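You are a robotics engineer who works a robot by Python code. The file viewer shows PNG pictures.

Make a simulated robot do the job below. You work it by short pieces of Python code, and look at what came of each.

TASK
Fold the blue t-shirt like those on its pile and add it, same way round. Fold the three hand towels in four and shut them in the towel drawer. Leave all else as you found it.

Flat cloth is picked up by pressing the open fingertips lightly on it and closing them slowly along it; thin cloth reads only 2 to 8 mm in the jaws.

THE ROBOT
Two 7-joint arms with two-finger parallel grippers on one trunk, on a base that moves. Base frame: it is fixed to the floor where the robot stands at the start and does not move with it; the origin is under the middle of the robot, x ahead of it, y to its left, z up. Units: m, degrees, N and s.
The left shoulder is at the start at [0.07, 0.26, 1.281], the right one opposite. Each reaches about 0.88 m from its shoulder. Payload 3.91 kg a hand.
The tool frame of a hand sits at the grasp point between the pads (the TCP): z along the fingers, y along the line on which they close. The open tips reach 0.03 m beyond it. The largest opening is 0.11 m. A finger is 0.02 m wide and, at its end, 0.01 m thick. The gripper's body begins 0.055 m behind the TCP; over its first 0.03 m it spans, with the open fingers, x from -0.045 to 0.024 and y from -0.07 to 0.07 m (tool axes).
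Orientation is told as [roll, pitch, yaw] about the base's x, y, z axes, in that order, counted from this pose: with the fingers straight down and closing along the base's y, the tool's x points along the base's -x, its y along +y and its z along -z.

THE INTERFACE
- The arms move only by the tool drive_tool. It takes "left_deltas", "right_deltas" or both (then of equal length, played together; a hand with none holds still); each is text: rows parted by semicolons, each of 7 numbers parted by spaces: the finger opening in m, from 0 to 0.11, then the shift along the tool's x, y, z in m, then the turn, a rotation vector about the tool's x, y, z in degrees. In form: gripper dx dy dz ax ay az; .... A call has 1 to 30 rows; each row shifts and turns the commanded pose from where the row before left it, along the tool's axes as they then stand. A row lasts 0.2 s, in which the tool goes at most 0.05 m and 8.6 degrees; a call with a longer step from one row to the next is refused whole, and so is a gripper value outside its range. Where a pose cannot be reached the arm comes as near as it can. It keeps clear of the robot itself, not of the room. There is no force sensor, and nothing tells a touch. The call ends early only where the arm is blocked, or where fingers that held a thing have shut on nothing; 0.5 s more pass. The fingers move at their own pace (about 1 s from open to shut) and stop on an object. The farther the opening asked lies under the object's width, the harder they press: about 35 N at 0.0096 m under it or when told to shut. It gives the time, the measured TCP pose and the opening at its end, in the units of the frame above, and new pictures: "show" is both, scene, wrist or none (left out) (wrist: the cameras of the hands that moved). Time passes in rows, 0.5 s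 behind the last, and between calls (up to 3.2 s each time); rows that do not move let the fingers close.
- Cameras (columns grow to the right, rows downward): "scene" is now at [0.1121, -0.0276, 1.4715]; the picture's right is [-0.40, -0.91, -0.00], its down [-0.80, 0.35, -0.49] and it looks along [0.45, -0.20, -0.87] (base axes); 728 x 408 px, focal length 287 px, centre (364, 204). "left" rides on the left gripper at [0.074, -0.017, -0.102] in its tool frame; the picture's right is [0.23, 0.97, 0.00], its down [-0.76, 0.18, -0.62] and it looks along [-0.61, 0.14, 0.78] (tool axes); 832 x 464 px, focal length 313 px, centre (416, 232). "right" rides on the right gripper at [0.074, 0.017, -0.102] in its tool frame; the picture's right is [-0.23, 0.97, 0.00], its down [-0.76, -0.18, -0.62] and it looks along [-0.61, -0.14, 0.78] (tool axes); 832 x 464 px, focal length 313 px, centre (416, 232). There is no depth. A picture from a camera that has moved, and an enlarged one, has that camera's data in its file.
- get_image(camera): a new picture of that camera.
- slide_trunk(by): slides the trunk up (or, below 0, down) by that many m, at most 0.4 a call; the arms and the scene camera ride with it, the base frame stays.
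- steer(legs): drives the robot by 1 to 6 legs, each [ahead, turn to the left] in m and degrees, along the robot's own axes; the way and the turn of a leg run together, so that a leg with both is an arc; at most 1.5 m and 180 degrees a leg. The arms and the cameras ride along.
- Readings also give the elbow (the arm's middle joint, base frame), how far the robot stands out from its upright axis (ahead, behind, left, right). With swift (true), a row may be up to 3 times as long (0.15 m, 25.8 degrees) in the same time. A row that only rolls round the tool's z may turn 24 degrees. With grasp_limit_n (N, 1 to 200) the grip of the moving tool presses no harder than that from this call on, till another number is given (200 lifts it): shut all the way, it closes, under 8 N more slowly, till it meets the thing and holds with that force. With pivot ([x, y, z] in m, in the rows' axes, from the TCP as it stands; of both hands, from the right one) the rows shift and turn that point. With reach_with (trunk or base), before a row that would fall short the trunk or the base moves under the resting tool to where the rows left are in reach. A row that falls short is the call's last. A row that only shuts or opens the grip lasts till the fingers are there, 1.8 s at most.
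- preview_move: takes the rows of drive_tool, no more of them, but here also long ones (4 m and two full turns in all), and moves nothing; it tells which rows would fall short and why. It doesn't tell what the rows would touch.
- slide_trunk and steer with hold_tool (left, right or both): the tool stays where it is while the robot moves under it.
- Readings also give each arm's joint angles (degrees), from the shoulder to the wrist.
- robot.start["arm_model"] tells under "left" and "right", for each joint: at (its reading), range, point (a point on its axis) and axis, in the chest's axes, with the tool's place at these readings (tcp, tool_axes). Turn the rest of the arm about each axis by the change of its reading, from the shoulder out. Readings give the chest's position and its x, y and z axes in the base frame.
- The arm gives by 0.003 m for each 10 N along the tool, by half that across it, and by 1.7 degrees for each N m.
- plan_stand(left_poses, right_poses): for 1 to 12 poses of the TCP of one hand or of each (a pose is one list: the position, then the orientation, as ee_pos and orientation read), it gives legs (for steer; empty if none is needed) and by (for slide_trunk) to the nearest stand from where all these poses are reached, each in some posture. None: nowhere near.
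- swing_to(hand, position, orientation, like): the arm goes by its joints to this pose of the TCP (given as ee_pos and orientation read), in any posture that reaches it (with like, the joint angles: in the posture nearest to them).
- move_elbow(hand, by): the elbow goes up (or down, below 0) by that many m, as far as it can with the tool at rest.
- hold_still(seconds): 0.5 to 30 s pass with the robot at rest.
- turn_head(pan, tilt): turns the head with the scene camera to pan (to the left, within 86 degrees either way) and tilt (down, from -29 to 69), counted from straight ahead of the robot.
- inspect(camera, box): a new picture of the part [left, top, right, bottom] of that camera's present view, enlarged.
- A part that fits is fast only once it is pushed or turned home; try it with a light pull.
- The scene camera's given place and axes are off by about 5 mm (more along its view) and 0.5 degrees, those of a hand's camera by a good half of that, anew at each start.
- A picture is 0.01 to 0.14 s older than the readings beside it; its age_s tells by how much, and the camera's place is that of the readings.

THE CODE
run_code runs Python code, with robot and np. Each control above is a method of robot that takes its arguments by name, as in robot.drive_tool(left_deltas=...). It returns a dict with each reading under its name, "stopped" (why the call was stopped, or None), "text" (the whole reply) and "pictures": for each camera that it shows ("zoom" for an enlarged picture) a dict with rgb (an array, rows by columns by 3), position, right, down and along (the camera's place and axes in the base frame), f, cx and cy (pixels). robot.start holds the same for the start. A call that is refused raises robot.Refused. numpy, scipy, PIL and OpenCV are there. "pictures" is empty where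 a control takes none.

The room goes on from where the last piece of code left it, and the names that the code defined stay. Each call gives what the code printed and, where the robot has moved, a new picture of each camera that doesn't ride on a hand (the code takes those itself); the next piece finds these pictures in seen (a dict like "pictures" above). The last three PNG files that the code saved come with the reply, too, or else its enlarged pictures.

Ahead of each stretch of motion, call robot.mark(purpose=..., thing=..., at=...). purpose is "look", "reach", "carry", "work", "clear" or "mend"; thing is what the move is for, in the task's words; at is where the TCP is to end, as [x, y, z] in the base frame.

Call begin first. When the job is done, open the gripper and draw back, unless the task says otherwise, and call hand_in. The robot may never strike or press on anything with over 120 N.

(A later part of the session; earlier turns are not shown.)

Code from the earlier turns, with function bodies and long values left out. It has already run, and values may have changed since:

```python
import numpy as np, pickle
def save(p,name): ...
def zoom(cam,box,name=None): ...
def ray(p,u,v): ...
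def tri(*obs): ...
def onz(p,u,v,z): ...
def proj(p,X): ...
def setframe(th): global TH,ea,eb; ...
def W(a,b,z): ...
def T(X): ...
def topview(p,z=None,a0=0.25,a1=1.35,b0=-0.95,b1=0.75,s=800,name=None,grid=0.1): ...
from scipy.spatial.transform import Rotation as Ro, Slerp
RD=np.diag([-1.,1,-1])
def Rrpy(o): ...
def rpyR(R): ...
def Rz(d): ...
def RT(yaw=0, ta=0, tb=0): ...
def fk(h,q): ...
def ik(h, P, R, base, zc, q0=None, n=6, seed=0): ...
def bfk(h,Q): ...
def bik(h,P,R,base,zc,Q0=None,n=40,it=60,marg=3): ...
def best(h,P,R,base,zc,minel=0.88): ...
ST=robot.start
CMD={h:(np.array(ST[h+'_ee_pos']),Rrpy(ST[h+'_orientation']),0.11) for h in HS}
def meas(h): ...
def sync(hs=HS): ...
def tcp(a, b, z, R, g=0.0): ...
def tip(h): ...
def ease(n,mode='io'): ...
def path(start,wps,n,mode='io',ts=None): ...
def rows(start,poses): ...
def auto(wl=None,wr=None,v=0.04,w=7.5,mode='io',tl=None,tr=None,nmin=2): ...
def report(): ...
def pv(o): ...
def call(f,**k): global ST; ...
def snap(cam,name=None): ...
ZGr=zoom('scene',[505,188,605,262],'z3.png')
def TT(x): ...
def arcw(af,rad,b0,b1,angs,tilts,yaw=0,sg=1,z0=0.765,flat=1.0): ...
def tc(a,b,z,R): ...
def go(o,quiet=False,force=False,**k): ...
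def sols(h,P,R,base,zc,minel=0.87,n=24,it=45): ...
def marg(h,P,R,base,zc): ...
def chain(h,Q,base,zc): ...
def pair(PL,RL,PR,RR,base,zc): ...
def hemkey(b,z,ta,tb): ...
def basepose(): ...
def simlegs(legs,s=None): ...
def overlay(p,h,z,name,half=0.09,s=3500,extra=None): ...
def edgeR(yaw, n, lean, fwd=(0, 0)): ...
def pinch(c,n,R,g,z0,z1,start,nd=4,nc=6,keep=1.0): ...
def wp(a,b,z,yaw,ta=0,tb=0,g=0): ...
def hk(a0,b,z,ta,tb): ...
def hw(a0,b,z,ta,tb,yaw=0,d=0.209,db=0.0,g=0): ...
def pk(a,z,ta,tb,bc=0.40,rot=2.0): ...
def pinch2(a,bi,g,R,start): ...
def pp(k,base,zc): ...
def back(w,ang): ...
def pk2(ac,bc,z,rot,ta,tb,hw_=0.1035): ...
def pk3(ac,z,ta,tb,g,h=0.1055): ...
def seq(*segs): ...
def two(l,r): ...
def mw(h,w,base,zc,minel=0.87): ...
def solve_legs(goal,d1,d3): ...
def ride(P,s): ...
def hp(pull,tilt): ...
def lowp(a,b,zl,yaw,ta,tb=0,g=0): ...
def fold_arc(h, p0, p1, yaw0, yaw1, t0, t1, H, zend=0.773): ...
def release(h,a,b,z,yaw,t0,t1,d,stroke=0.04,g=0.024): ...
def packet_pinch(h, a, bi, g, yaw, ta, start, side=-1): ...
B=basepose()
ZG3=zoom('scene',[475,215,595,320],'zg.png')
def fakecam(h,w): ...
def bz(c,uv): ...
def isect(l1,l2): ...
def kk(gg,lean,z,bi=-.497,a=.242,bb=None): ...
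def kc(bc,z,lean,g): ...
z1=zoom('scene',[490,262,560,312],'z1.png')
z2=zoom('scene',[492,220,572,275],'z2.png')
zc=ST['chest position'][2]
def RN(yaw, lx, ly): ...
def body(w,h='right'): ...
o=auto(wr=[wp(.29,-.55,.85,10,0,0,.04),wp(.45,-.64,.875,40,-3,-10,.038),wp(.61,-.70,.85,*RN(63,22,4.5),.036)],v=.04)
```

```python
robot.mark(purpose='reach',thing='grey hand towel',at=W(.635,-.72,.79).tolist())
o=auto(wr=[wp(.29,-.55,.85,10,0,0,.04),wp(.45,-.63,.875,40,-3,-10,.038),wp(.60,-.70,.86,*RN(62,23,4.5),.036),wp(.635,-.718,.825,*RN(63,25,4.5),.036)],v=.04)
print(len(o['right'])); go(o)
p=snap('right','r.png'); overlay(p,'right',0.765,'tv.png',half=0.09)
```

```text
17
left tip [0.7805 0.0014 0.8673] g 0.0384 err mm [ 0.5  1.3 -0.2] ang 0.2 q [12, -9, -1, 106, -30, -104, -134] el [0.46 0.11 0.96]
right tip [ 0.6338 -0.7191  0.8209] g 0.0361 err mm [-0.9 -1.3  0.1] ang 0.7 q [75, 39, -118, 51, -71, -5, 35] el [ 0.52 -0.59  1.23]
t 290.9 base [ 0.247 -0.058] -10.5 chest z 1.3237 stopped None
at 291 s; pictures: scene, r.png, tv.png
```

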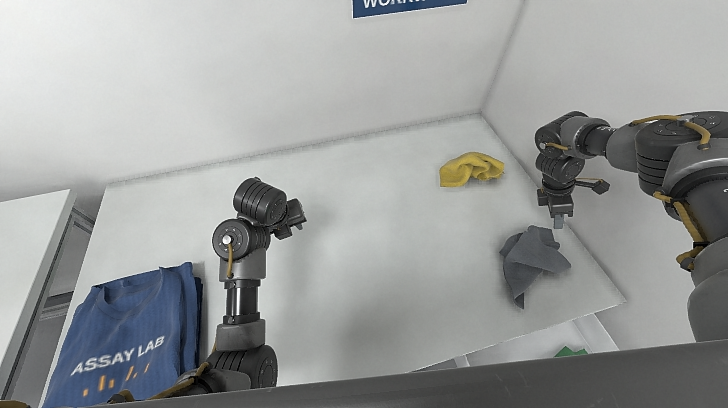

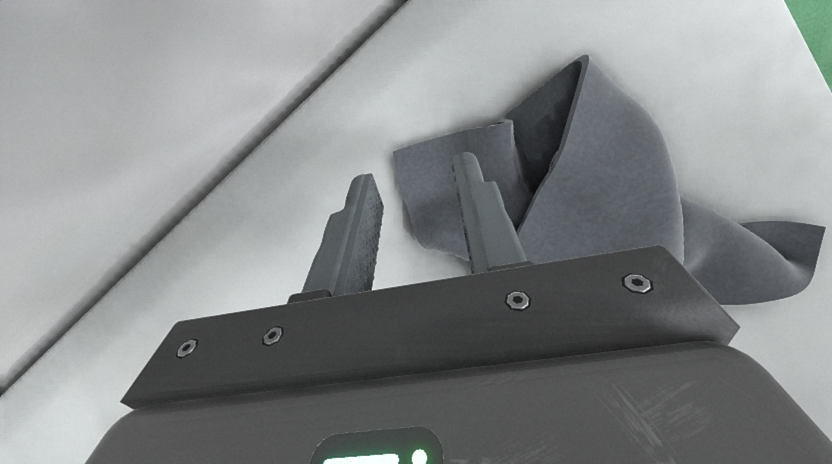

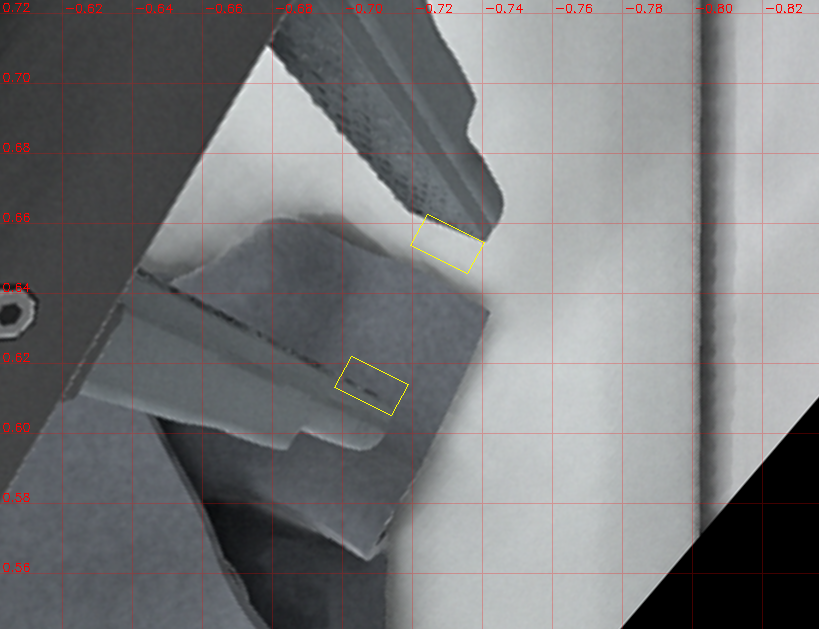

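```python
print('D',TT(tri((z2,509,68),(p,393,152))))
ori=RN(61,20,4.5); R=RT(*ori); print(T(R[:,1]),T(R[:,0]))
n=np.array([.875,-.485]); t=np.array([.485,.875]); D=np.array([.6345,-.7425])
c=D+t*.013-n*.0105; dz=0.01*abs(R[2,0])
p1,q1=pinch(c,n,R,.036,.7592+dz,.760+dz,CMD['right'],nd=5)
print(rows(CMD['right'],p1+q1)[1])
go({'right':p1+q1})
p=snap('right','r.png')
```

```text
D (array([ 0.6343, -0.7412,  0.7751]), [0.0001, 0.0001])
[-0.86537574  0.49519197  0.07687479] [-0.44372534 -0.82847592  0.34166574]
[np.float64(0.016562545854104112), np.float64(1.4478791646564637)]
left tip [0.7799 0.0018 0.8677] g 0.0384 err mm [-0.2  1.7  0.2] ang 0.2 q [12, -9, -1, 106, -30, -104, -134] el [0.46 0.11 0.96]
right tip [ 0.6149 -0.7176  0.7625] g 0.0068 err mm [-0.8 -0.3  2.5] ang 0.4 q [67, 39, -116, 44, -63, -1, 32] el [ 0.51 -0.59  1.19]
t 293.5 base [ 0.247 -0.058] -10.5 chest z 1.3237 stopped None
at 293 s; pictures: scene, r.png
```

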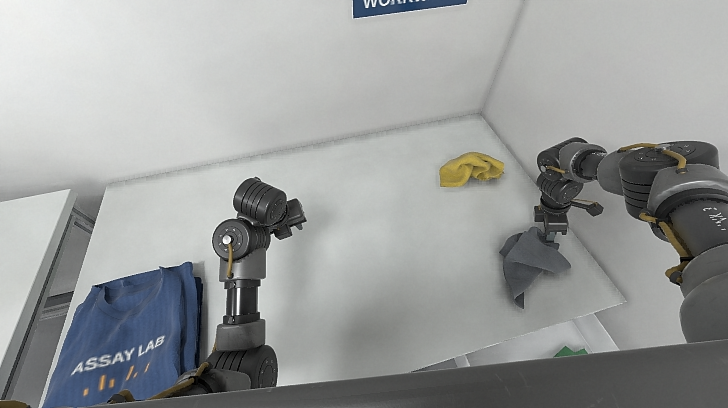

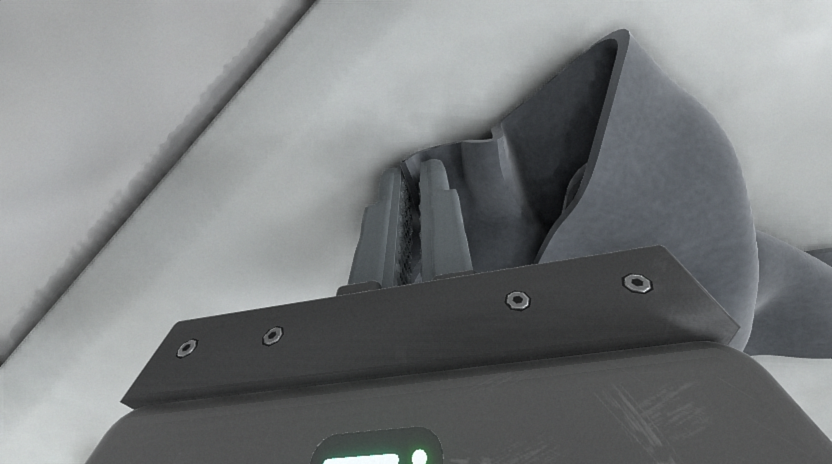

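```python
z1=zoom('right',[340,120,480,290],'z1.png'); report()
```

```text
left tip [0.7799 0.0018 0.8677] g 0.0384 err mm [-0.2  1.7  0.2] ang 0.2 q [12, -9, -1, 106, -30, -104, -134] el [0.46 0.11 0.96]
right tip [ 0.6149 -0.7176  0.7625] g 0.0068 err mm [-0.8 -0.3  2.5] ang 0.4 q [67, 39, -116, 44, -63, -1, 32] el [ 0.51 -0.59  1.19]
t 293.5 base [ 0.247 -0.058] -10.5 chest z 1.3237 stopped None
at 293 s; pictures: z1.png
```

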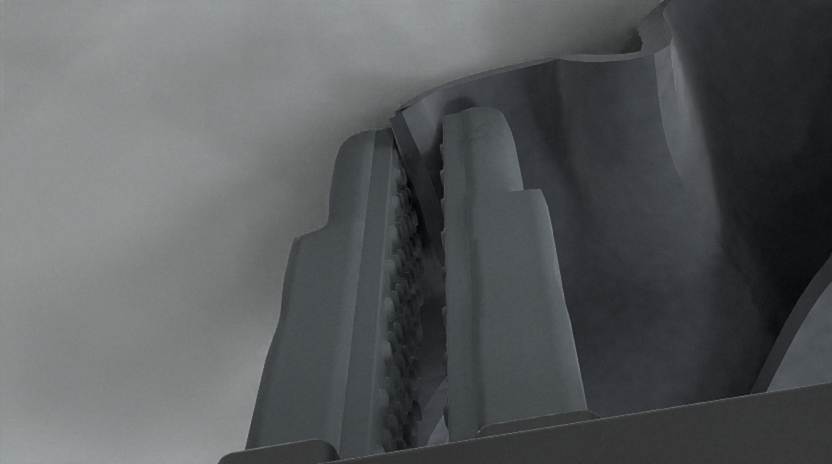

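```python
robot.mark(purpose='carry',thing='grey hand towel',at=W(.70,-.20,1.12).tolist())
o=auto(wr=[wp(.622,-.712,.80,*RN(61,19,3)),wp(.64,-.695,.85,*RN(63,14,0))],v=.025)
go(o)
p=snap('right','r.png'); z1=zoom('right',[340,100,480,290],'z1.png')
```

```text
left tip [0.7802 0.0014 0.8676] g 0.0384 err mm [0.2 1.3 0.1] ang 0.2 q [12, -9, -1, 106, -30, -104, -134] el [0.46 0.11 0.96]
right tip [ 0.6382 -0.695   0.8479] g 0.0042 err mm [-1.6  0.   0.3] ang 0.3 q [79, 50, -112, 70, -67, -8, 39] el [ 0.47 -0.64  1.26]
t 294.9 base [ 0.247 -0.058] -10.5 chest z 1.3238 stopped None
at 295 s; pictures: scene, r.png, z1.png
```

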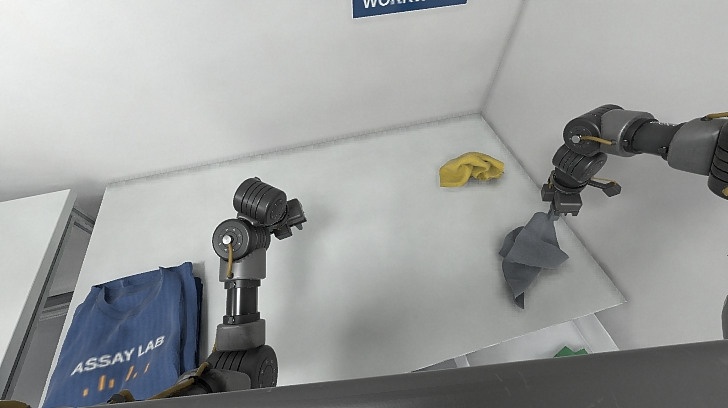

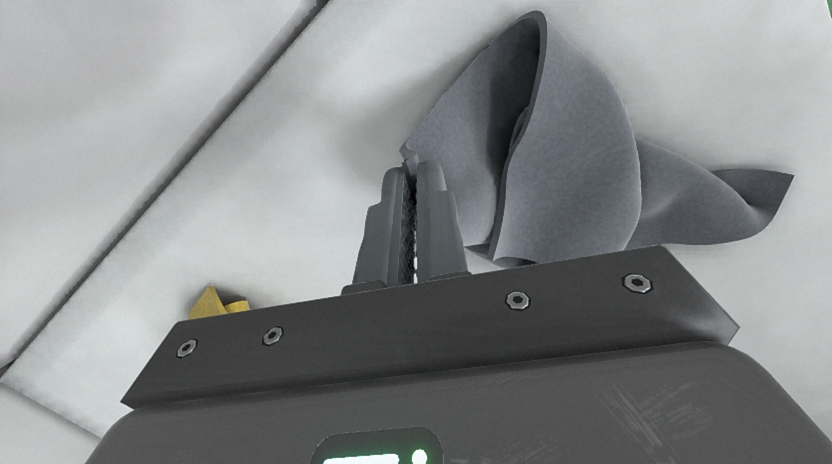

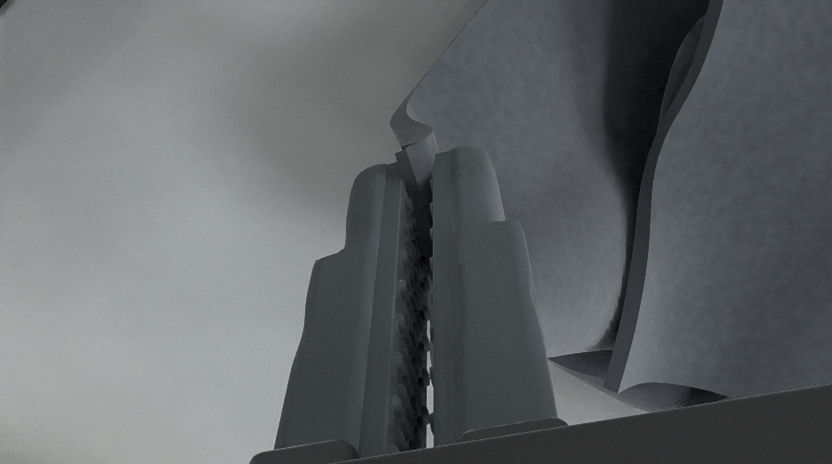

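```python
for z in (1.10,1.15,1.21):
  for (a,b) in [(.70,-.20),(.78,-.20)]:
    print(z,a,b,[(ta,tb,mw('right',wp(a,b,z,90,ta,tb),B,zc)) for ta,tb in [(0,0),(0,20),(0,40),(0,60),(20,20),(30,40),(40,0),(60,0)]])
print('left')
for z in (.86,.92):
    print(z,[(yaw,ta,tb,mw('left',wp(.72,-.12,z,yaw,ta,tb),B,zc)) for yaw in (270,90) for ta,tb in [(0,-45),(0,-60),(0,-75),(20,-60),(40,-50)]])
print([(z,ta,tb,mw('left',wp(.72,.08,z,270,ta,tb),B,zc)) for z in (1.0,1.1,1.15) for ta,tb in [(0,0),(0,-20),(0,-40),(20,-20)]])
```

```text
1.1 0.7 -0.2 [(0, 0, 10), (0, 20, 8), (0, 40, 7), (0, 60, 30), (20, 20, 13), (30, 40, 11), (40, 0, 7), (60, 0, 3)]
1.1 0.78 -0.2 [(0, 0, 3), (0, 20, 3), (0, 40, 3), (0, 60, 31), (20, 20, 5), (30, 40, 28), (40, 0, 9), (60, 0, 16)]
1.15 0.7 -0.2 [(0, 0, 12), (0, 20, 9), (0, 40, 7), (0, 60, 26), (20, 20, 14), (30, 40, 9), (40, 0, 6), (60, 0, -1)]
1.15 0.78 -0.2 [(0, 0, 3), (0, 20, 3), (0, 40, 7), (0, 60, 27), (20, 20, 6), (30, 40, 26), (40, 0, 12), (60, 0, 11)]
1.21 0.7 -0.2 [(0, 0, 13), (0, 20, 11), (0, 40, 10), (0, 60, 22), (20, 20, 16), (30, 40, 9), (40, 0, 7), (60, 0, -1)]
1.21 0.78 -0.2 [(0, 0, 3), (0, 20, 3), (0, 40, 13), (0, 60, 22), (20, 20, 7), (30, 40, 21), (40, 0, 15), (60, 0, 11)]
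left
0.86 [(270, 0, -45, 45), (270, 0, -60, 50), (270, 0, -75, 57), (270, 20, -60, 43), (270, 40, -50, 36), (90, 0, -45, 45), (90, 0, -60, 50), (90, 0, -75, 58), (90, 20, -60, 42), (90, 40, -50, 36)]
0.92 [(270, 0, -45, 35), (270, 0, -60, 41), (270, 0, -75, 48), (270, 20, -60, 33), (270, 40, -50, 26), (90, 0, -45, 24), (90, 0, -60, 41), (90, 0, -75, 47), (90, 20, -60, 32), (90, 40, -50, 26)]
[(1.0, 0, 0, 9), (1.0, 0, -20, 12), (1.0, 0, -40, 20), (1.0, 20, -20, 6), (1.1, 0, 0, 14), (1.1, 0, -20, 14), (1.1, 0, -40, 16), (1.1, 20, -20, -1), (1.15, 0, 0, 17), (1.15, 0, -20, 15), (1.15, 0, -40, 15), (1.15, 20, -20, -1)]
at 295 s; pictures: none, as the robot has not moved
```

```python
o=auto(wr=[wp(.68,-.62,.97,68,0,-5),wp(.715,-.45,1.11,78,5,8),wp(.72,-.22,1.19,90,12,18)],v=.04)
print(len(o['right'])); pv(o)
go(o)
p=snap('right','r.png'); q=snap('left','l.png')
```

```text
21
every row is in reach
left tip [0.7804 0.0017 0.8674] g 0.0384 err mm [ 0.4  1.7 -0.1] ang 0.2 q [12, -9, -1, 106, -30, -104, -134] el [0.46 0.11 0.96]
right tip [ 0.7215 -0.2204  1.1868] g 0.0042 err mm [ 1.6 -0.4 -0.1] ang 0.5 q [116, 27, -98, 115, -63, 14, 84] el [ 0.56 -0.53  1.48]
t 299.7 base [ 0.247 -0.058] -10.5 chest z 1.3249 stopped None
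at 301 s; pictures: scene, r.png, l.png
```

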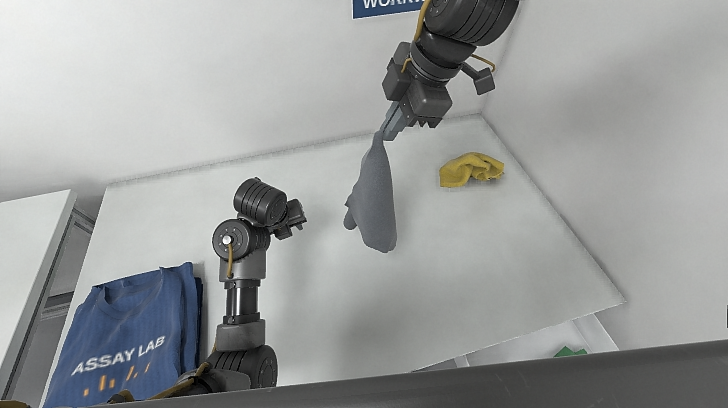

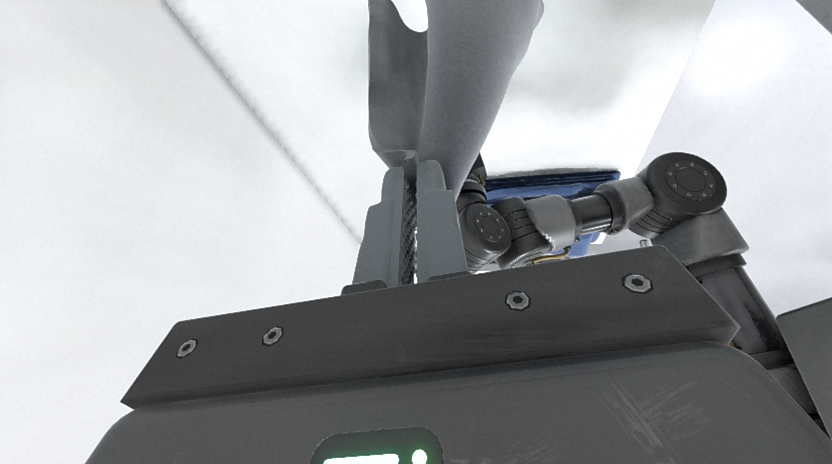

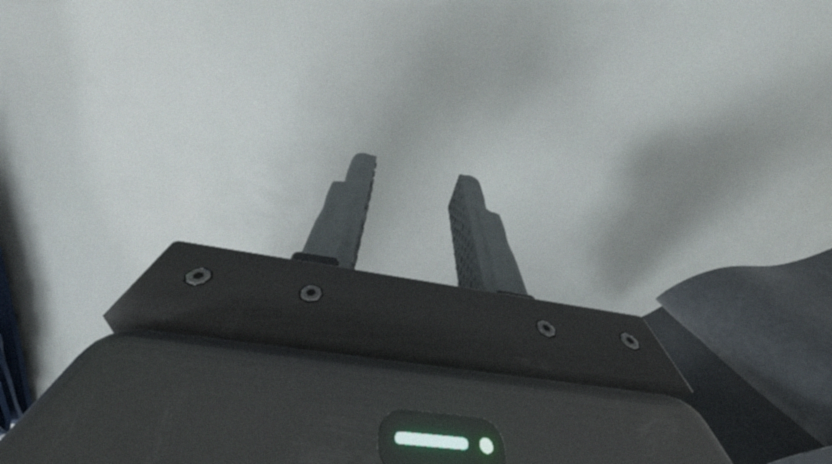

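```python
z1=zoom('scene',[300,115,440,265],'z1.png'); z2=zoom('left',[600,220,832,464],'z2.png'); z3=zoom('scene',[330,180,410,260],'z3.png'); print(T(q['position']))
```

```text
[0.81532745 0.03703038 1.0139    ]
at 306 s; pictures: z1.png, z2.png, z3.png
```

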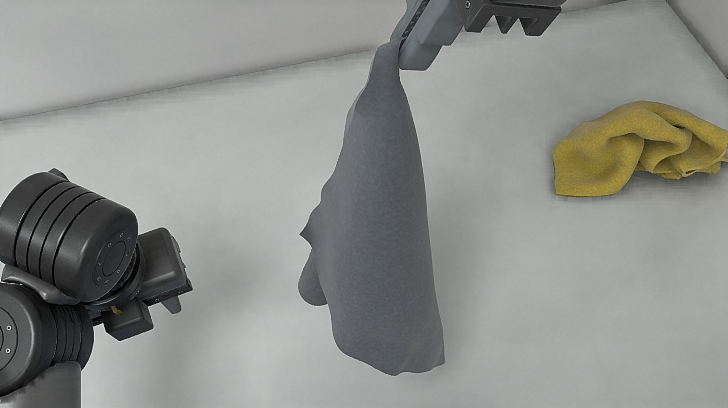

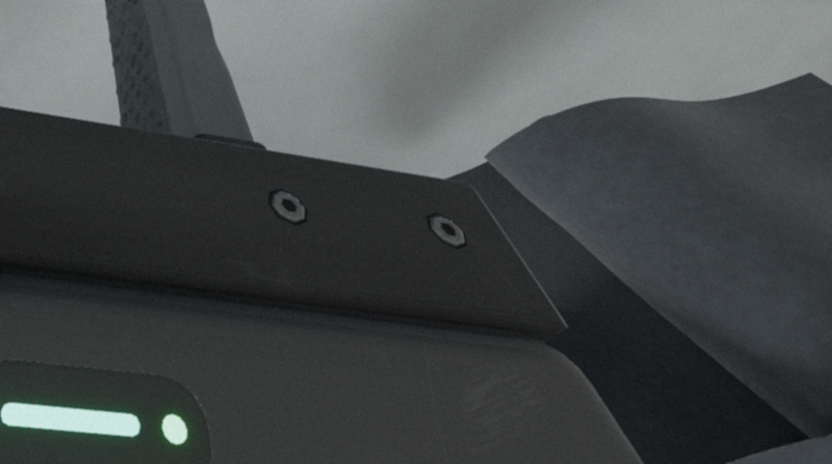

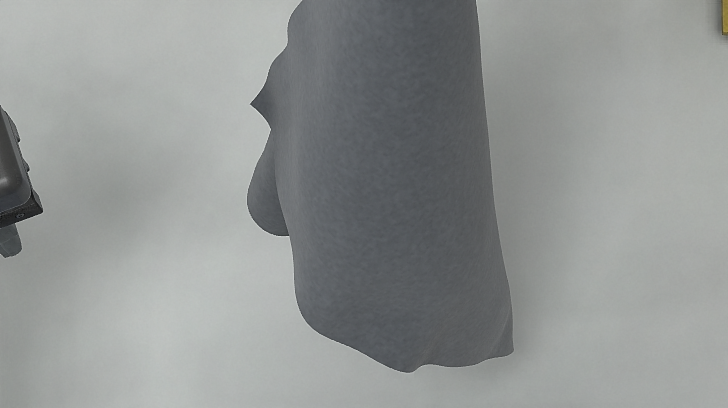

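```python
Dt=W(.7215,-.2204,1.187)
for name,uv in [('corner',(251,103)),('lobe',(262,228)),('bot1',(409,372)),('bot2',(513,350)),('bend',(305,320))]:
    print(name)
    for z in (.78,.82,.86,.90,.94,.98):
        X=onz(z3,*uv,z); print('  ',T(X).round(3),'d',np.linalg.norm(X-Dt).round(3),'L',proj(q,X).round(0),'R',proj(p,X).round(0))
for uv in [(486,157),(810,73)]:
    print([T(onz(z2,*uv,z)).round(3) for z in (.77,.8,.84,.88)])
zr=zoom('right',[330,0,580,210],'z1.png')
```

```text
corner
   [ 0.895 -0.178  0.78 ] d 0.445 L [666.  63.] R [341.  -9.]
   [ 0.867 -0.173  0.82 ] d 0.398 L [688. 103.] R [354.   3.]
   [ 0.839 -0.168  0.86 ] d 0.351 L [716. 155.] R [369.  17.]
   [ 0.81  -0.163  0.9  ] d 0.306 L [753. 224.] R [386.  33.]
   [ 0.782 -0.159  0.94 ] d 0.262 L [805. 321.] R [405.  51.]
   [ 0.753 -0.154  0.98 ] d 0.22 L [884. 468.] R [427.  72.]
lobe
   [ 0.806 -0.163  0.78 ] d 0.42 L [591. 172.] R [404. -13.]
   [ 0.782 -0.159  0.82 ] d 0.377 L [606. 213.] R [418.   0.]
   [ 0.758 -0.155  0.86 ] d 0.335 L [624. 266.] R [433.  15.]
   [ 0.735 -0.151  0.9  ] d 0.296 L [649. 335.] R [450.  31.]
   [ 0.711 -0.147  0.94 ] d 0.258 L [683. 430.] R [470.  50.]
   [ 0.688 -0.143  0.98 ] d 0.224 L [731. 566.] R [493.  71.]
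bot1
   [ 0.694 -0.22   0.78 ] d 0.408 L [580. 289.] R [483. -95.]
   [ 0.677 -0.213  0.82 ] d 0.37 L [592. 328.] R [500. -80.]
   [ 0.659 -0.206  0.86 ] d 0.333 L [606. 377.] R [518. -62.]
   [ 0.642 -0.199  0.9  ] d 0.299 L [625. 439.] R [540. -42.]
   [ 0.624 -0.191  0.94 ] d 0.267 L [649. 521.] R [564. -20.]
   [ 0.606 -0.184  0.98 ] d 0.24 L [682. 633.] R [592.   7.]
bot2
   [ 0.692 -0.28   0.78 ] d 0.412 L [623. 299.] R [ 480. -180.]
   [ 0.674 -0.269  0.82 ] d 0.373 L [636. 337.] R [ 500. -163.]
   [ 0.657 -0.259  0.86 ] d 0.336 L [652. 384.] R [ 522. -142.]
   [ 0.64  -0.249  0.9  ] d 0.3 L [673. 443.] R [ 547. -119.]
   [ 0.622 -0.238  0.94 ] d 0.267 L [699. 520.] R [575. -93.]
   [ 0.605 -0.228  0.98 ] d 0.238 L [734. 624.] R [608. -63.]
bend
   [ 0.74  -0.172  0.78 ] d 0.41 L [564. 241.] R [449. -34.]
   [ 0.72  -0.168  0.82 ] d 0.371 L [576. 282.] R [464. -20.]
   [ 0.7   -0.163  0.86 ] d 0.333 L [591. 334.] R [480.  -4.]
   [ 0.68  -0.159  0.9  ] d 0.296 L [610. 400.] R [499.  13.]
   [ 0.66  -0.154  0.94 ] d 0.263 L [636. 489.] R [520.  33.]
   [ 0.64 -0.15  0.98] d 0.233 L [673. 615.] R [544.  56.]
[array([ 0.688, -0.332,  0.77 ]), array([ 0.704, -0.287,  0.8  ]), array([ 0.725, -0.226,  0.84 ]), array([ 0.746, -0.166,  0.88 ])]
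[array([ 0.791, -0.531,  0.77 ]), array([ 0.794, -0.461,  0.8  ]), array([ 0.798, -0.368,  0.84 ]), array([ 0.802, -0.275,  0.88 ])]
at 309 s; pictures: z1.png
```

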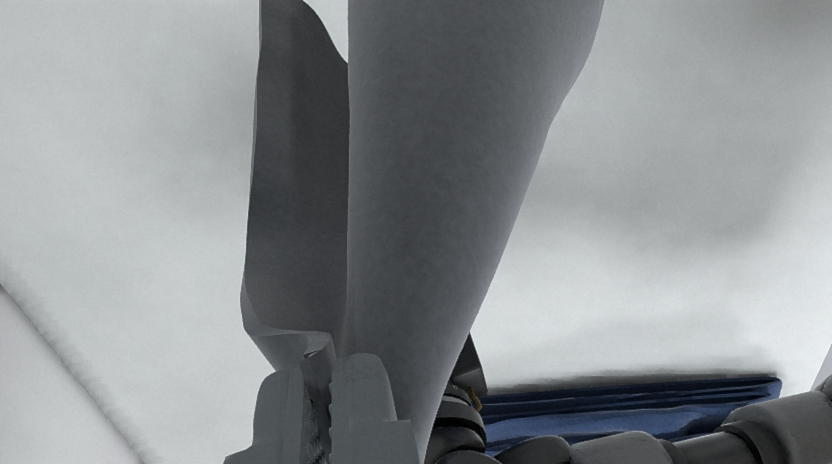

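```python
print('C',TT(tri((z3,251,103),(z2,810,73))))
print(np.round([T(CMD['left'][1][:,i]) for i in range(3)],2))
for yaw in (270,90):
    for tb in (-55,-70):
        w=wp(.72,-.14,.935,yaw,0,tb); Q,m=sols('left',w[0],w[1],B,zc); i=np.argsort(-m)[:6]; print(yaw,tb,Q[i].round(0).astype(int).tolist(),m[i].round(0))
for yaw in (270,90):
    w=wp(.72,.06,1.1,yaw,0,-25); Q,m=sols('left',w[0],w[1],B,zc); i=np.argsort(-m)[:4]; print('high',yaw,Q[i].round(0).astype(int).tolist(),m[i].round(0))
    w=wp(.6,.06,.78,yaw,0,-10); Q,m=sols('left',w[0],w[1],B,zc); i=np.argsort(-m)[:4]; print('low',yaw,Q[i].round(0).astype(int).tolist(),m[i].round(0))
for yaw in (270,90):
    o=auto(wl=[wp(.75,.03,.91,(185+yaw)/2,0,-40,.045),wp(.71,-.03,.94,yaw,0,-68,.05)]); print(yaw,len(o['left'])); pv(o)
o=auto(wr=[wp(.77,-.25,1.19,180,15,20)]); pv(o)
```

```text
C (array([ 0.8014, -0.1628,  0.9234]), [0.0067, 0.0067])
[[ 0.96  0.1   0.25]
 [ 0.07 -0.99  0.11]
 [ 0.26 -0.09 -0.96]]
270 -55 [[47, 34, -70, 105, -39, -9, 54], [64, 36, -97, 106, -19, -6, 62], [38, 30, -54, 104, -51, -13, 49], [35, 28, -49, 103, -56, -14, 47], [84, 27, -134, 106, 9, -5, 73], [25, 15, -22, 100, -78, -23, 40]] [39. 38. 33. 28. 13.  6.]
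270 -70 [[32, 33, -55, 99, -37, 3, 39], [35, 34, -61, 100, -32, 4, 41], [39, 36, -68, 100, -26, 5, 43], [26, 28, -42, 98, -47, 0, 34], [25, 27, -40, 98, -49, 0, 33], [73, 31, -130, 100, 23, 5, 64]] [45. 44. 44. 37. 35. 17.]
90 -55 [[47, 34, -69, 105, -40, -10, -127], [47, 34, -70, 105, -39, -9, -126], [40, 31, -58, 104, -48, -12, -130], [35, 28, -47, 103, -57, -14, -133], [84, 27, -133, 106, 8, -5, -107], [89, 23, -143, 106, 18, -6, -103]] [39. 39. 36. 27. 14.  4.]
90 -70 [[34, 34, -59, 100, -33, 4, -140], [38, 36, -66, 100, -27, 5, -137], [55, 38, -96, 101, -5, 7, -128], [56, 38, -99, 101, -3, 7, -127], [76, 29, -136, 100, 27, 5, -113], [79, 26, -143, 99, 35, 3, -110]] [44. 44. 43. 43. 11.  4.]
high 270 [[124, 46, -132, 129, -38, 9, 91], [131, -15, 144, 128, 62, 9, 96], [-46, 144, 28, 129, -20, 10, 92], [-46, 144, 28, 129, -20, 10, 92]] [15.  3.  3.  3.]
low 270 [[-13, -14, 7, 118, -10, -102, -80], [76, 25, -139, 117, -31, -34, 86], [36, 37, -73, 115, -77, -43, 72], [0, 16, -43, 115, 75, -108, -107]] [9. 8. 7. 7.]
high 90 [[-48, 140, 34, 129, -26, 10, -88], [128, -19, 138, 128, 69, 8, -84], [-46, 144, 28, 129, -20, 10, -88], [-46, 144, 28, 129, -20, 10, -88]] [7. 4. 3. 3.]
low 90 [[60, 36, -110, 116, -53, -37, -101], [44, 38, -85, 115, -69, -41, -106], [-13, -3, -10, 118, 20, -103, 90], [-10, 4, -21, 117, 39, -104, 83]] [28. 15. 12. 11.]
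270 20
left hand would fall short: row 7, 8, 9, 10, 11, 12, 13, 14, 15, 16, 17, 18, 19, 20 (row 7: the arm would meet the robot's body; short by 0.005 m and 5.0 degrees; another posture of the arm reaches the last pose; with reach_with the robot looks for a place from which the rows are in reach)
90 20
left hand would fall short: row 4, 5, 6, 7, 8, 9, 10, 11, 12, 13, 14, 15, 16, 17, 18, 19, 20 (row 4: the arm would meet the robot's body; short by 0.007 m and 5.0 degrees; another posture of the arm reaches the last pose; with reach_with the robot looks for a place from which the rows are in reach)
every row is in reach
at 310 s; pictures: scene
```

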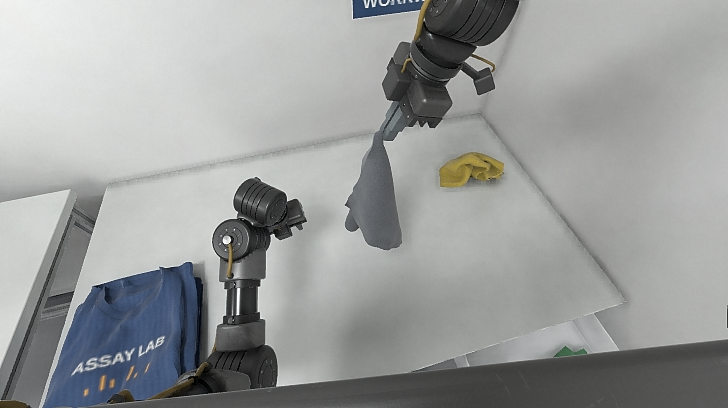

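```python
wL=wp(.71,-.01,.94,270,0,-68,.05)
Q,m=sols('left',wL[0],wL[1],B,zc); i=np.argsort(-m)[:8]; print(Q[i].round(0).astype(int).tolist(),m[i].round(0))
q0=np.array(ST['left_joint angles'],float); 
k=np.argmin(np.abs(Q[:,2]+75)); q1=Q[k]; print(q1.round(0))
Ls=chain('left',np.array([q0+(q1-q0)*u for u in np.linspace(0,1,9)]),B,zc)
for L in Ls: print(T(L[-1]).round(3),'wrist',T(L[6]).round(3),'elbow',T(L[2]).round(3))
def rpy(R):
    return Ro.from_matrix(R@RD.T).as_euler('xyz',degrees=True).tolist()
print(rpy(meas('left')[1]),ST['left_orientation'])
```

```text
[[23, 48, -43, 106, -42, 12, 37], [30, 52, -57, 107, -32, 14, 40], [31, 52, -58, 107, -31, 14, 41], [19, 45, -36, 106, -49, 11, 35], [19, 45, -35, 106, -49, 11, 35], [18, 43, -31, 105, -53, 10, 34], [12, 31, -11, 103, -73, 4, 29], [79, 47, -139, 107, 23, 15, 58]] [38. 37. 37. 35. 35. 31. 11.  8.]
[ 31.  52. -58. 107. -31.  14.  41.]
[0.772 0.004 0.898] wrist [0.723 0.02  1.081] elbow [0.458 0.107 0.964]
[ 0.819 -0.009  0.923] wrist [0.727 0.022 1.087] elbow [0.481 0.15  0.964]
[ 0.847 -0.027  0.948] wrist [0.728 0.028 1.086] elbow [0.503 0.194 0.971]
[ 0.856 -0.045  0.967] wrist [0.728 0.038 1.081] elbow [0.522 0.237 0.983]
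[ 0.847 -0.058  0.975] wrist [0.727 0.054 1.071] elbow [0.538 0.28  1.   ]
[ 0.824 -0.061  0.974] wrist [0.725 0.078 1.058] elbow [0.55  0.322 1.023]
[ 0.791 -0.05   0.966] wrist [0.722 0.109 1.045] elbow [0.557 0.363 1.05 ]
[ 0.752 -0.023  0.957] wrist [0.717 0.148 1.032] elbow [0.559 0.401 1.081]
[0.71  0.018 0.951] wrist [0.71  0.194 1.022] elbow [0.555 0.437 1.115]
[6.3000000000000025, 14.500000000000002, -144.69999999999996] [6.3, 14.5, -144.7]
at 310 s; pictures: none, as the robot has not moved
```

```python
robot.mark(purpose='work',thing='grey hand towel',at=W(.76,-.24,1.19).tolist())
go({'right':path(CMD['right'],[wp(.76,-.24,1.19,172,15,18)],18,'io')},quiet=True)
robot.mark(purpose='reach',thing='grey hand towel',at=W(.71,-.15,.93).tolist())
call(robot.swing_to,hand='left',position=wL[0].tolist(),orientation=rpy(wL[1]),like=[36,52,-68,107,-24,14,43])
report()
q=snap('left','l.png'); z1=zoom('scene',[300,115,440,265],'z1.png')
```

```text
left tip [ 0.7101 -0.0095  0.9304] g 0.0384 err mm [0. 0. 0.] ang 0.0 q [35, 54, -66, 107, -26, 15, 42] el [0.57 0.44 1.13]
right tip [ 0.7615 -0.2404  1.1878] g 0.0042 err mm [0. 0. 0.] ang 0.0 q [119, 27, -107, 109, -56, 14, -4] el [ 0.55 -0.53  1.49]
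t 317.8 base [ 0.247 -0.058] -10.5 chest z 1.3232 stopped None
left tip [ 0.7101 -0.0095  0.9304] g 0.0384 err mm [0. 0. 0.] ang 0.0 q [35, 54, -66, 107, -26, 15, 42] el [0.57 0.44 1.13]
right tip [ 0.7615 -0.2404  1.1878] g 0.0042 err mm [0. 0. 0.] ang 0.0 q [119, 27, -107, 109, -56, 14, -4] el [ 0.55 -0.53  1.49]
t 317.8 base [ 0.247 -0.058] -10.5 chest z 1.3232 stopped None
at 318 s; pictures: scene, l.png, z1.png
```

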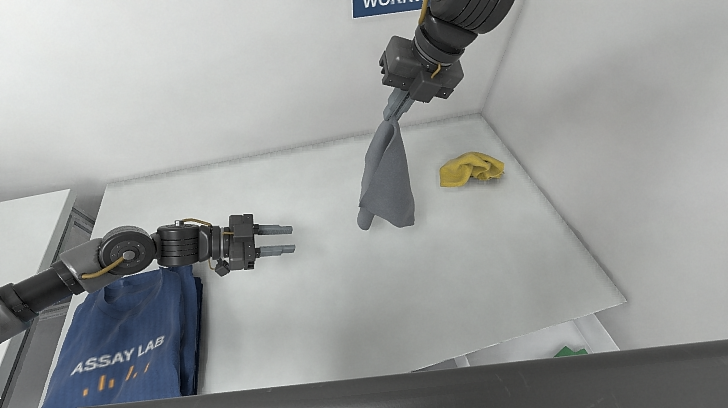

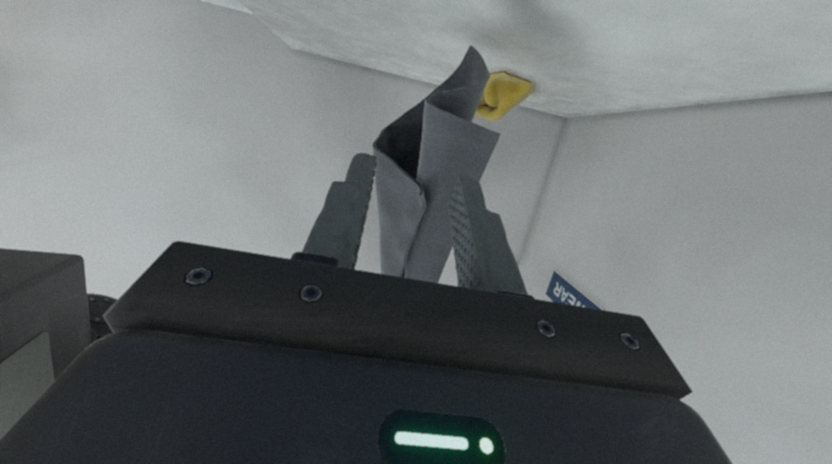

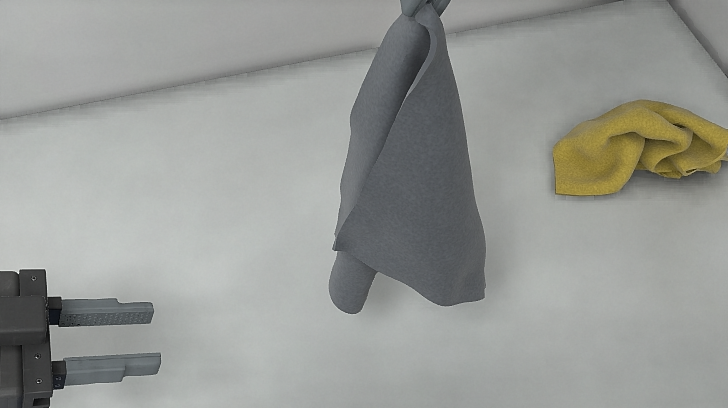

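```python
z2=zoom('left',[330,30,560,290],'z2.png'); z3=zoom('scene',[335,160,435,240],'z3.png'); p=snap('right','r.png')
```

```text
at 318 s; pictures: z2.png, z3.png, r.png
```

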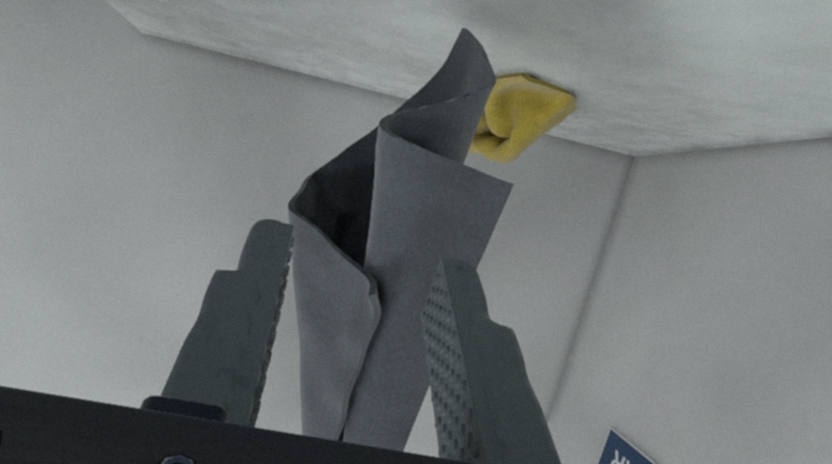

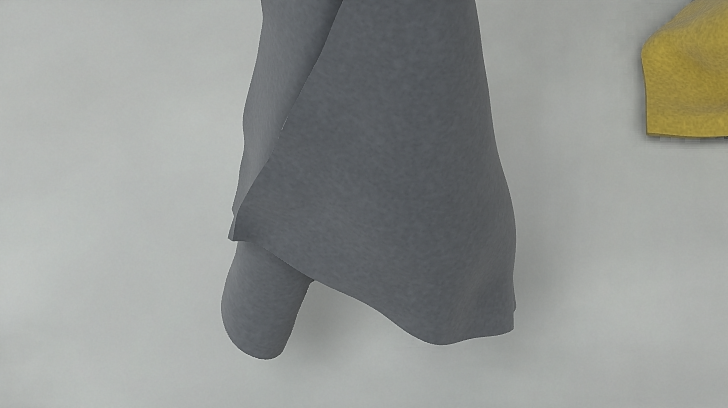

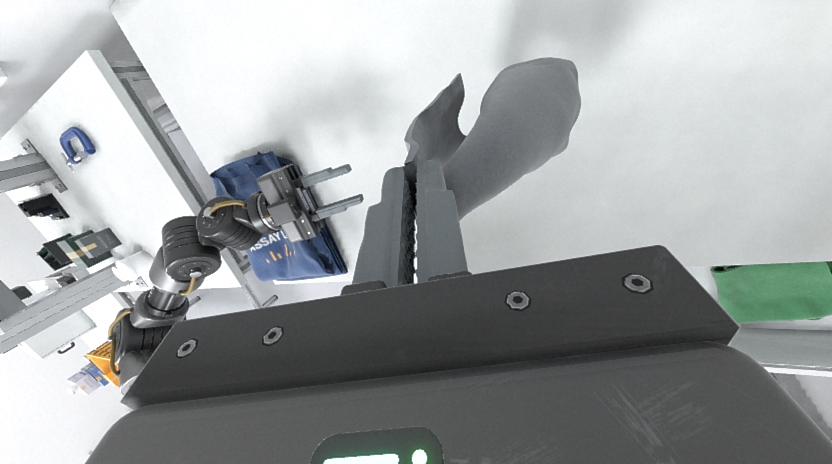

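```python
Dt=W(.7615,-.2404,1.188)
def tr(n,*o):
    X,e=tri(*o); print(n,T(X).round(3),e,'d',np.linalg.norm(X-Dt).round(3)); return X
XC=tr('C',(z3,229,238),(z2,374,288))
tr('bend',(z3,440,344),(z2,290,208)); tr('bend2',(z3,513,328),(z2,308,178)); tr('lobe',(z3,262,358),(z2,382,124))
def plane_hit(c,uv,axis,val):
    o,d=ray(c,*uv); o=T(o); d=T(d); return (o+d*(val-o[axis])/d[axis])
def near(c1,uv1,c2,poly):
    best_=None
    for (u0,v0),(u1,v1) in zip(poly[:-1],poly[1:]):
        for s in np.linspace(0,1,40):
            X,e=tri((c1,*uv1),(c2,u0+(u1-u0)*s,v0+(v1-v0)*s))
            if best_ is None or e[0]<best_[1]: best_=(T(X).round(3),e[0])
    return best_
for uv in [(240,205),(262,168),(285,125),(320,50)]: print('edge up',near(z3,uv,z2,[(378,290),(380,310),(365,355),(350,400),(342,440)]))
for uv in [(270,254),(315,280),(380,312)]: print('edge low',near(z3,uv,z2,[(374,285),(350,258),(320,230),(290,208)]))
print([plane_hit(z2,(513,184),1,b).round(3) for b in (-.22,-.26,-.30)])
```

```text
C [ 0.736 -0.175  0.968] [0.0003, 0.0003] d 0.231
bend [ 0.676 -0.259  0.937] [0.0021, 0.0021] d 0.266
bend2 [ 0.685 -0.302  0.915] [0.0007, 0.0007] d 0.29
lobe [ 0.721 -0.186  0.88 ] [0.0012, 0.0012] d 0.315
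edge up (array([ 0.743, -0.182,  0.982]), 0.0)
edge up (array([ 0.742, -0.192,  1.008]), 0.0)
edge up (array([ 0.741, -0.201,  1.036]), 0.0001)
edge up (array([ 0.742, -0.216,  1.078]), 0.0)
edge low (array([ 0.727, -0.192,  0.961]), 0.0)
edge low (array([ 0.713, -0.209,  0.953]), 0.0)
edge low (array([ 0.694, -0.235,  0.944]), 0.0001)
[array([ 0.814, -0.22 ,  0.893]), array([ 0.827, -0.26 ,  0.89 ]), array([ 0.84 , -0.3  ,  0.887])]
at 318 s; pictures: none, as the robot has not moved
```

```python
def Wv(v): v=np.array(v,float); return W(v[0],v[1],v[2])-W(0,0,0)
def frame(d,n):
    z=Wv(d); z/=np.linalg.norm(z); y=Wv(n); y-=z*(y@z); y/=np.linalg.norm(y); return np.column_stack([np.cross(y,z),y,z])
def at(p,R,g,back=0): return (W(*p)-(0.03+back)*R[:,2],R,g)
RC=frame((-.46,-.87,-.14),(.86,-.44,-.2)); tgt=(.726,-.1975,.973)
print(mw('left',at(tgt,RC,0),B,zc))
o=auto(wl=[at(tgt,RC,.03,.065)],v=.03); print(len(o['left'])); go(o)
q=snap('left','l.png'); z2=zoom('left',[330,60,520,290],'z2.png'); z3=zoom('scene',[310,160,410,240],'z3.png')
```

```text
43
7
left tip [ 0.7562 -0.1404  0.9732] g 0.0293 err mm [-0.   0.3  0.8] ang 0.4 q [58, 24, -78, 65, -47, 53, 38] el [0.69 0.26 1.14]
right tip [ 0.7613 -0.2401  1.188 ] g 0.0042 err mm [-0.2  0.3  0.2] ang 0.0 q [119, 27, -107, 109, -56, 14, -4] el [ 0.55 -0.53  1.49]
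t 320.3 base [ 0.247 -0.058] -10.5 chest z 1.3232 stopped None
at 321 s; pictures: scene, l.png, z2.png, z3.png
```

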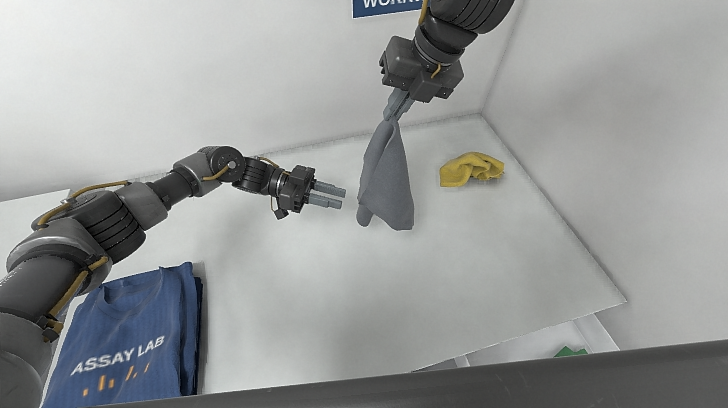

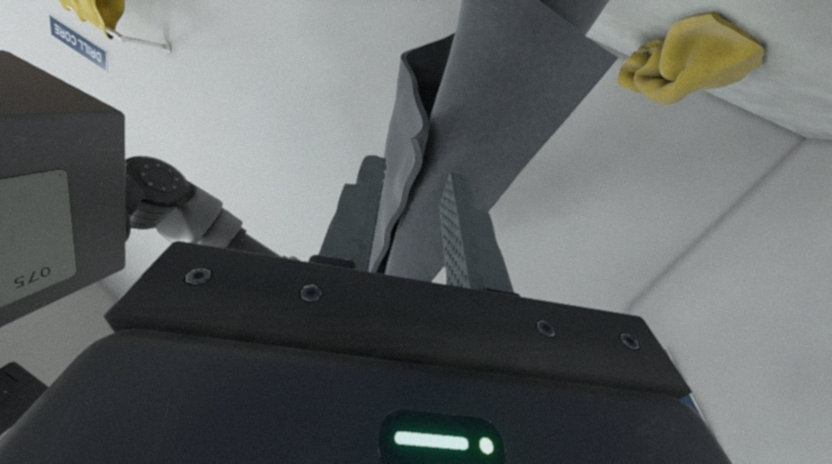

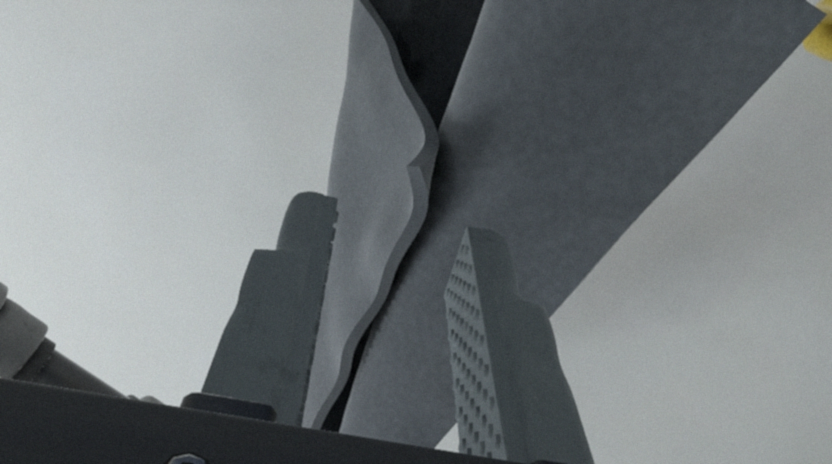

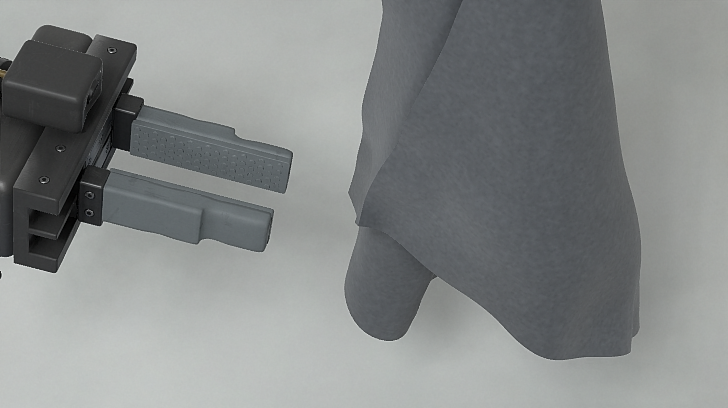

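```python
Pm,Rm=meas('left'); tp=Pm+0.03*Rm[:,2]
def tl(X): return (Rm.T@(np.array(X)-tp)).round(4)
X,e=tri((z3,356,222),(z2,410,166)); print('C',T(X).round(3),tl(X),e)
up=[(420,168),(427,200),(420,225),(395,265),(378,310),(352,345),(340,390),(320,428)]
lo=[(420,165),(437,140),(430,115),(405,75),(385,30),(365,0)]
for uv in [(364,200),(378,172),(395,140),(420,95)]:
    X,e=near(z3,uv,z2,up); print('up',tl(W(*X)),e)
for uv in [(380,231),(405,250),(435,275),(490,312)]:
    X,e=near(z3,uv,z2,lo); print('lo',tl(W(*X)),e)
# roll: silhouette rays
for uv in [(485,0),(462,70),(440,130),(352,400)]:
    o_,d_=ray(z2,*uv); o_=Rm.T@(o_-tp); d_=Rm.T@d_; print('roll side',[ (o_+d_*(z-o_[2])/d_[2]).round(3) for z in (.05,.07,.09)])
for uv in [(345,290),(356,235),(349,192),(360,145)]:
    o_,d_=ray(z3,*uv); o_=Rm.T@(o_-tp); d_=Rm.T@d_; print('roll front',[ (o_+d_*(y-o_[1])/d_[1]).round(3) for y in (0,.02,.04,.06)])
# check of the scene camera on the fingertips
for nm,uv,v in [('near',(273,208),(-.01,-.0147,0)),('far',(293,151),(-.01,.0247,0))]:
    print(nm,proj(z3,tp+Rm@np.array(v)).round(0),uv)
```

```text
C [ 0.741 -0.176  0.972] [0.0045 0.0037 0.0397] [0.001, 0.001]
up [-0.0051  0.0106  0.0398] 0.0
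up [-0.0268  0.0077  0.0438] 0.0
up [-0.0485  0.0055  0.0474] 0.0001
up [-0.0813 -0.0001  0.0534] 0.0001
lo [0.0109 0.0096 0.0512] 0.0
lo [0.015  0.0056 0.0643] 0.0
lo [ 0.0181 -0.0012  0.081 ] 0.0
lo [ 0.0238 -0.0096  0.1093] 0.0
roll side [array([0.048, 0.012, 0.05 ]), array([0.046, 0.016, 0.07 ]), array([0.043, 0.019, 0.09 ])]
roll side [array([0.031, 0.012, 0.05 ]), array([0.026, 0.015, 0.07 ]), array([0.021, 0.018, 0.09 ])]
roll side [array([0.014, 0.01 , 0.05 ]), array([0.007, 0.013, 0.07 ]), array([0.   , 0.016, 0.09 ])]
roll side [array([-0.098,  0.005,  0.05 ]), array([-0.116,  0.007,  0.07 ]), array([-0.135,  0.009,  0.09 ])]
roll front [array([0.045, 0.   , 0.042]), array([0.067, 0.02 , 0.041]), array([0.088, 0.04 , 0.041]), array([0.11, 0.06, 0.04])]
roll front [array([0.008, 0.   , 0.041]), array([0.028, 0.02 , 0.04 ]), array([0.048, 0.04 , 0.04 ]), array([0.068, 0.06 , 0.039])]
roll front [array([-0.017,  0.   ,  0.033]), array([0.002, 0.02 , 0.032]), array([0.02 , 0.04 , 0.032]), array([0.039, 0.06 , 0.031])]
roll front [array([-0.046,  0.   ,  0.033]), array([-0.028,  0.02 ,  0.032]), array([-0.011,  0.04 ,  0.032]), array([0.007, 0.06 , 0.031])]
near [267. 207.] (273, 208)
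far [287. 150.] (293, 151)
at 321 s; pictures: none, as the robot has not moved
```

```python
P0,R0,_=CMD['left']
o={'left':path(CMD['left'],[(P0+R0@np.array([.001,-.0035,.03]),R0,.03),(P0+R0@np.array([.001,-.003,.063]),R0,.03)],7,'io')}
go(o)
q=snap('left','l.png'); z2=zoom('left',[330,90,520,290],'z2.png'); z3=zoom('scene',[330,160,410,240],'z3.png')
```

```text
left tip [ 0.7248 -0.195   0.9628] g 0.0293 err mm [ 0.5 -0.7 -0.3] ang 0.4 q [55, 20, -75, 68, -44, 45, 40] el [0.68 0.23 1.12]
right tip [ 0.7613 -0.2407  1.1878] g 0.0042 err mm [-0.1 -0.3  0. ] ang 0.0 q [119, 27, -107, 109, -56, 14, -4] el [ 0.55 -0.52  1.49]
t 323.2 base [ 0.247 -0.058] -10.5 chest z 1.3232 stopped None
at 325 s; pictures: scene, l.png, z2.png, z3.png
```

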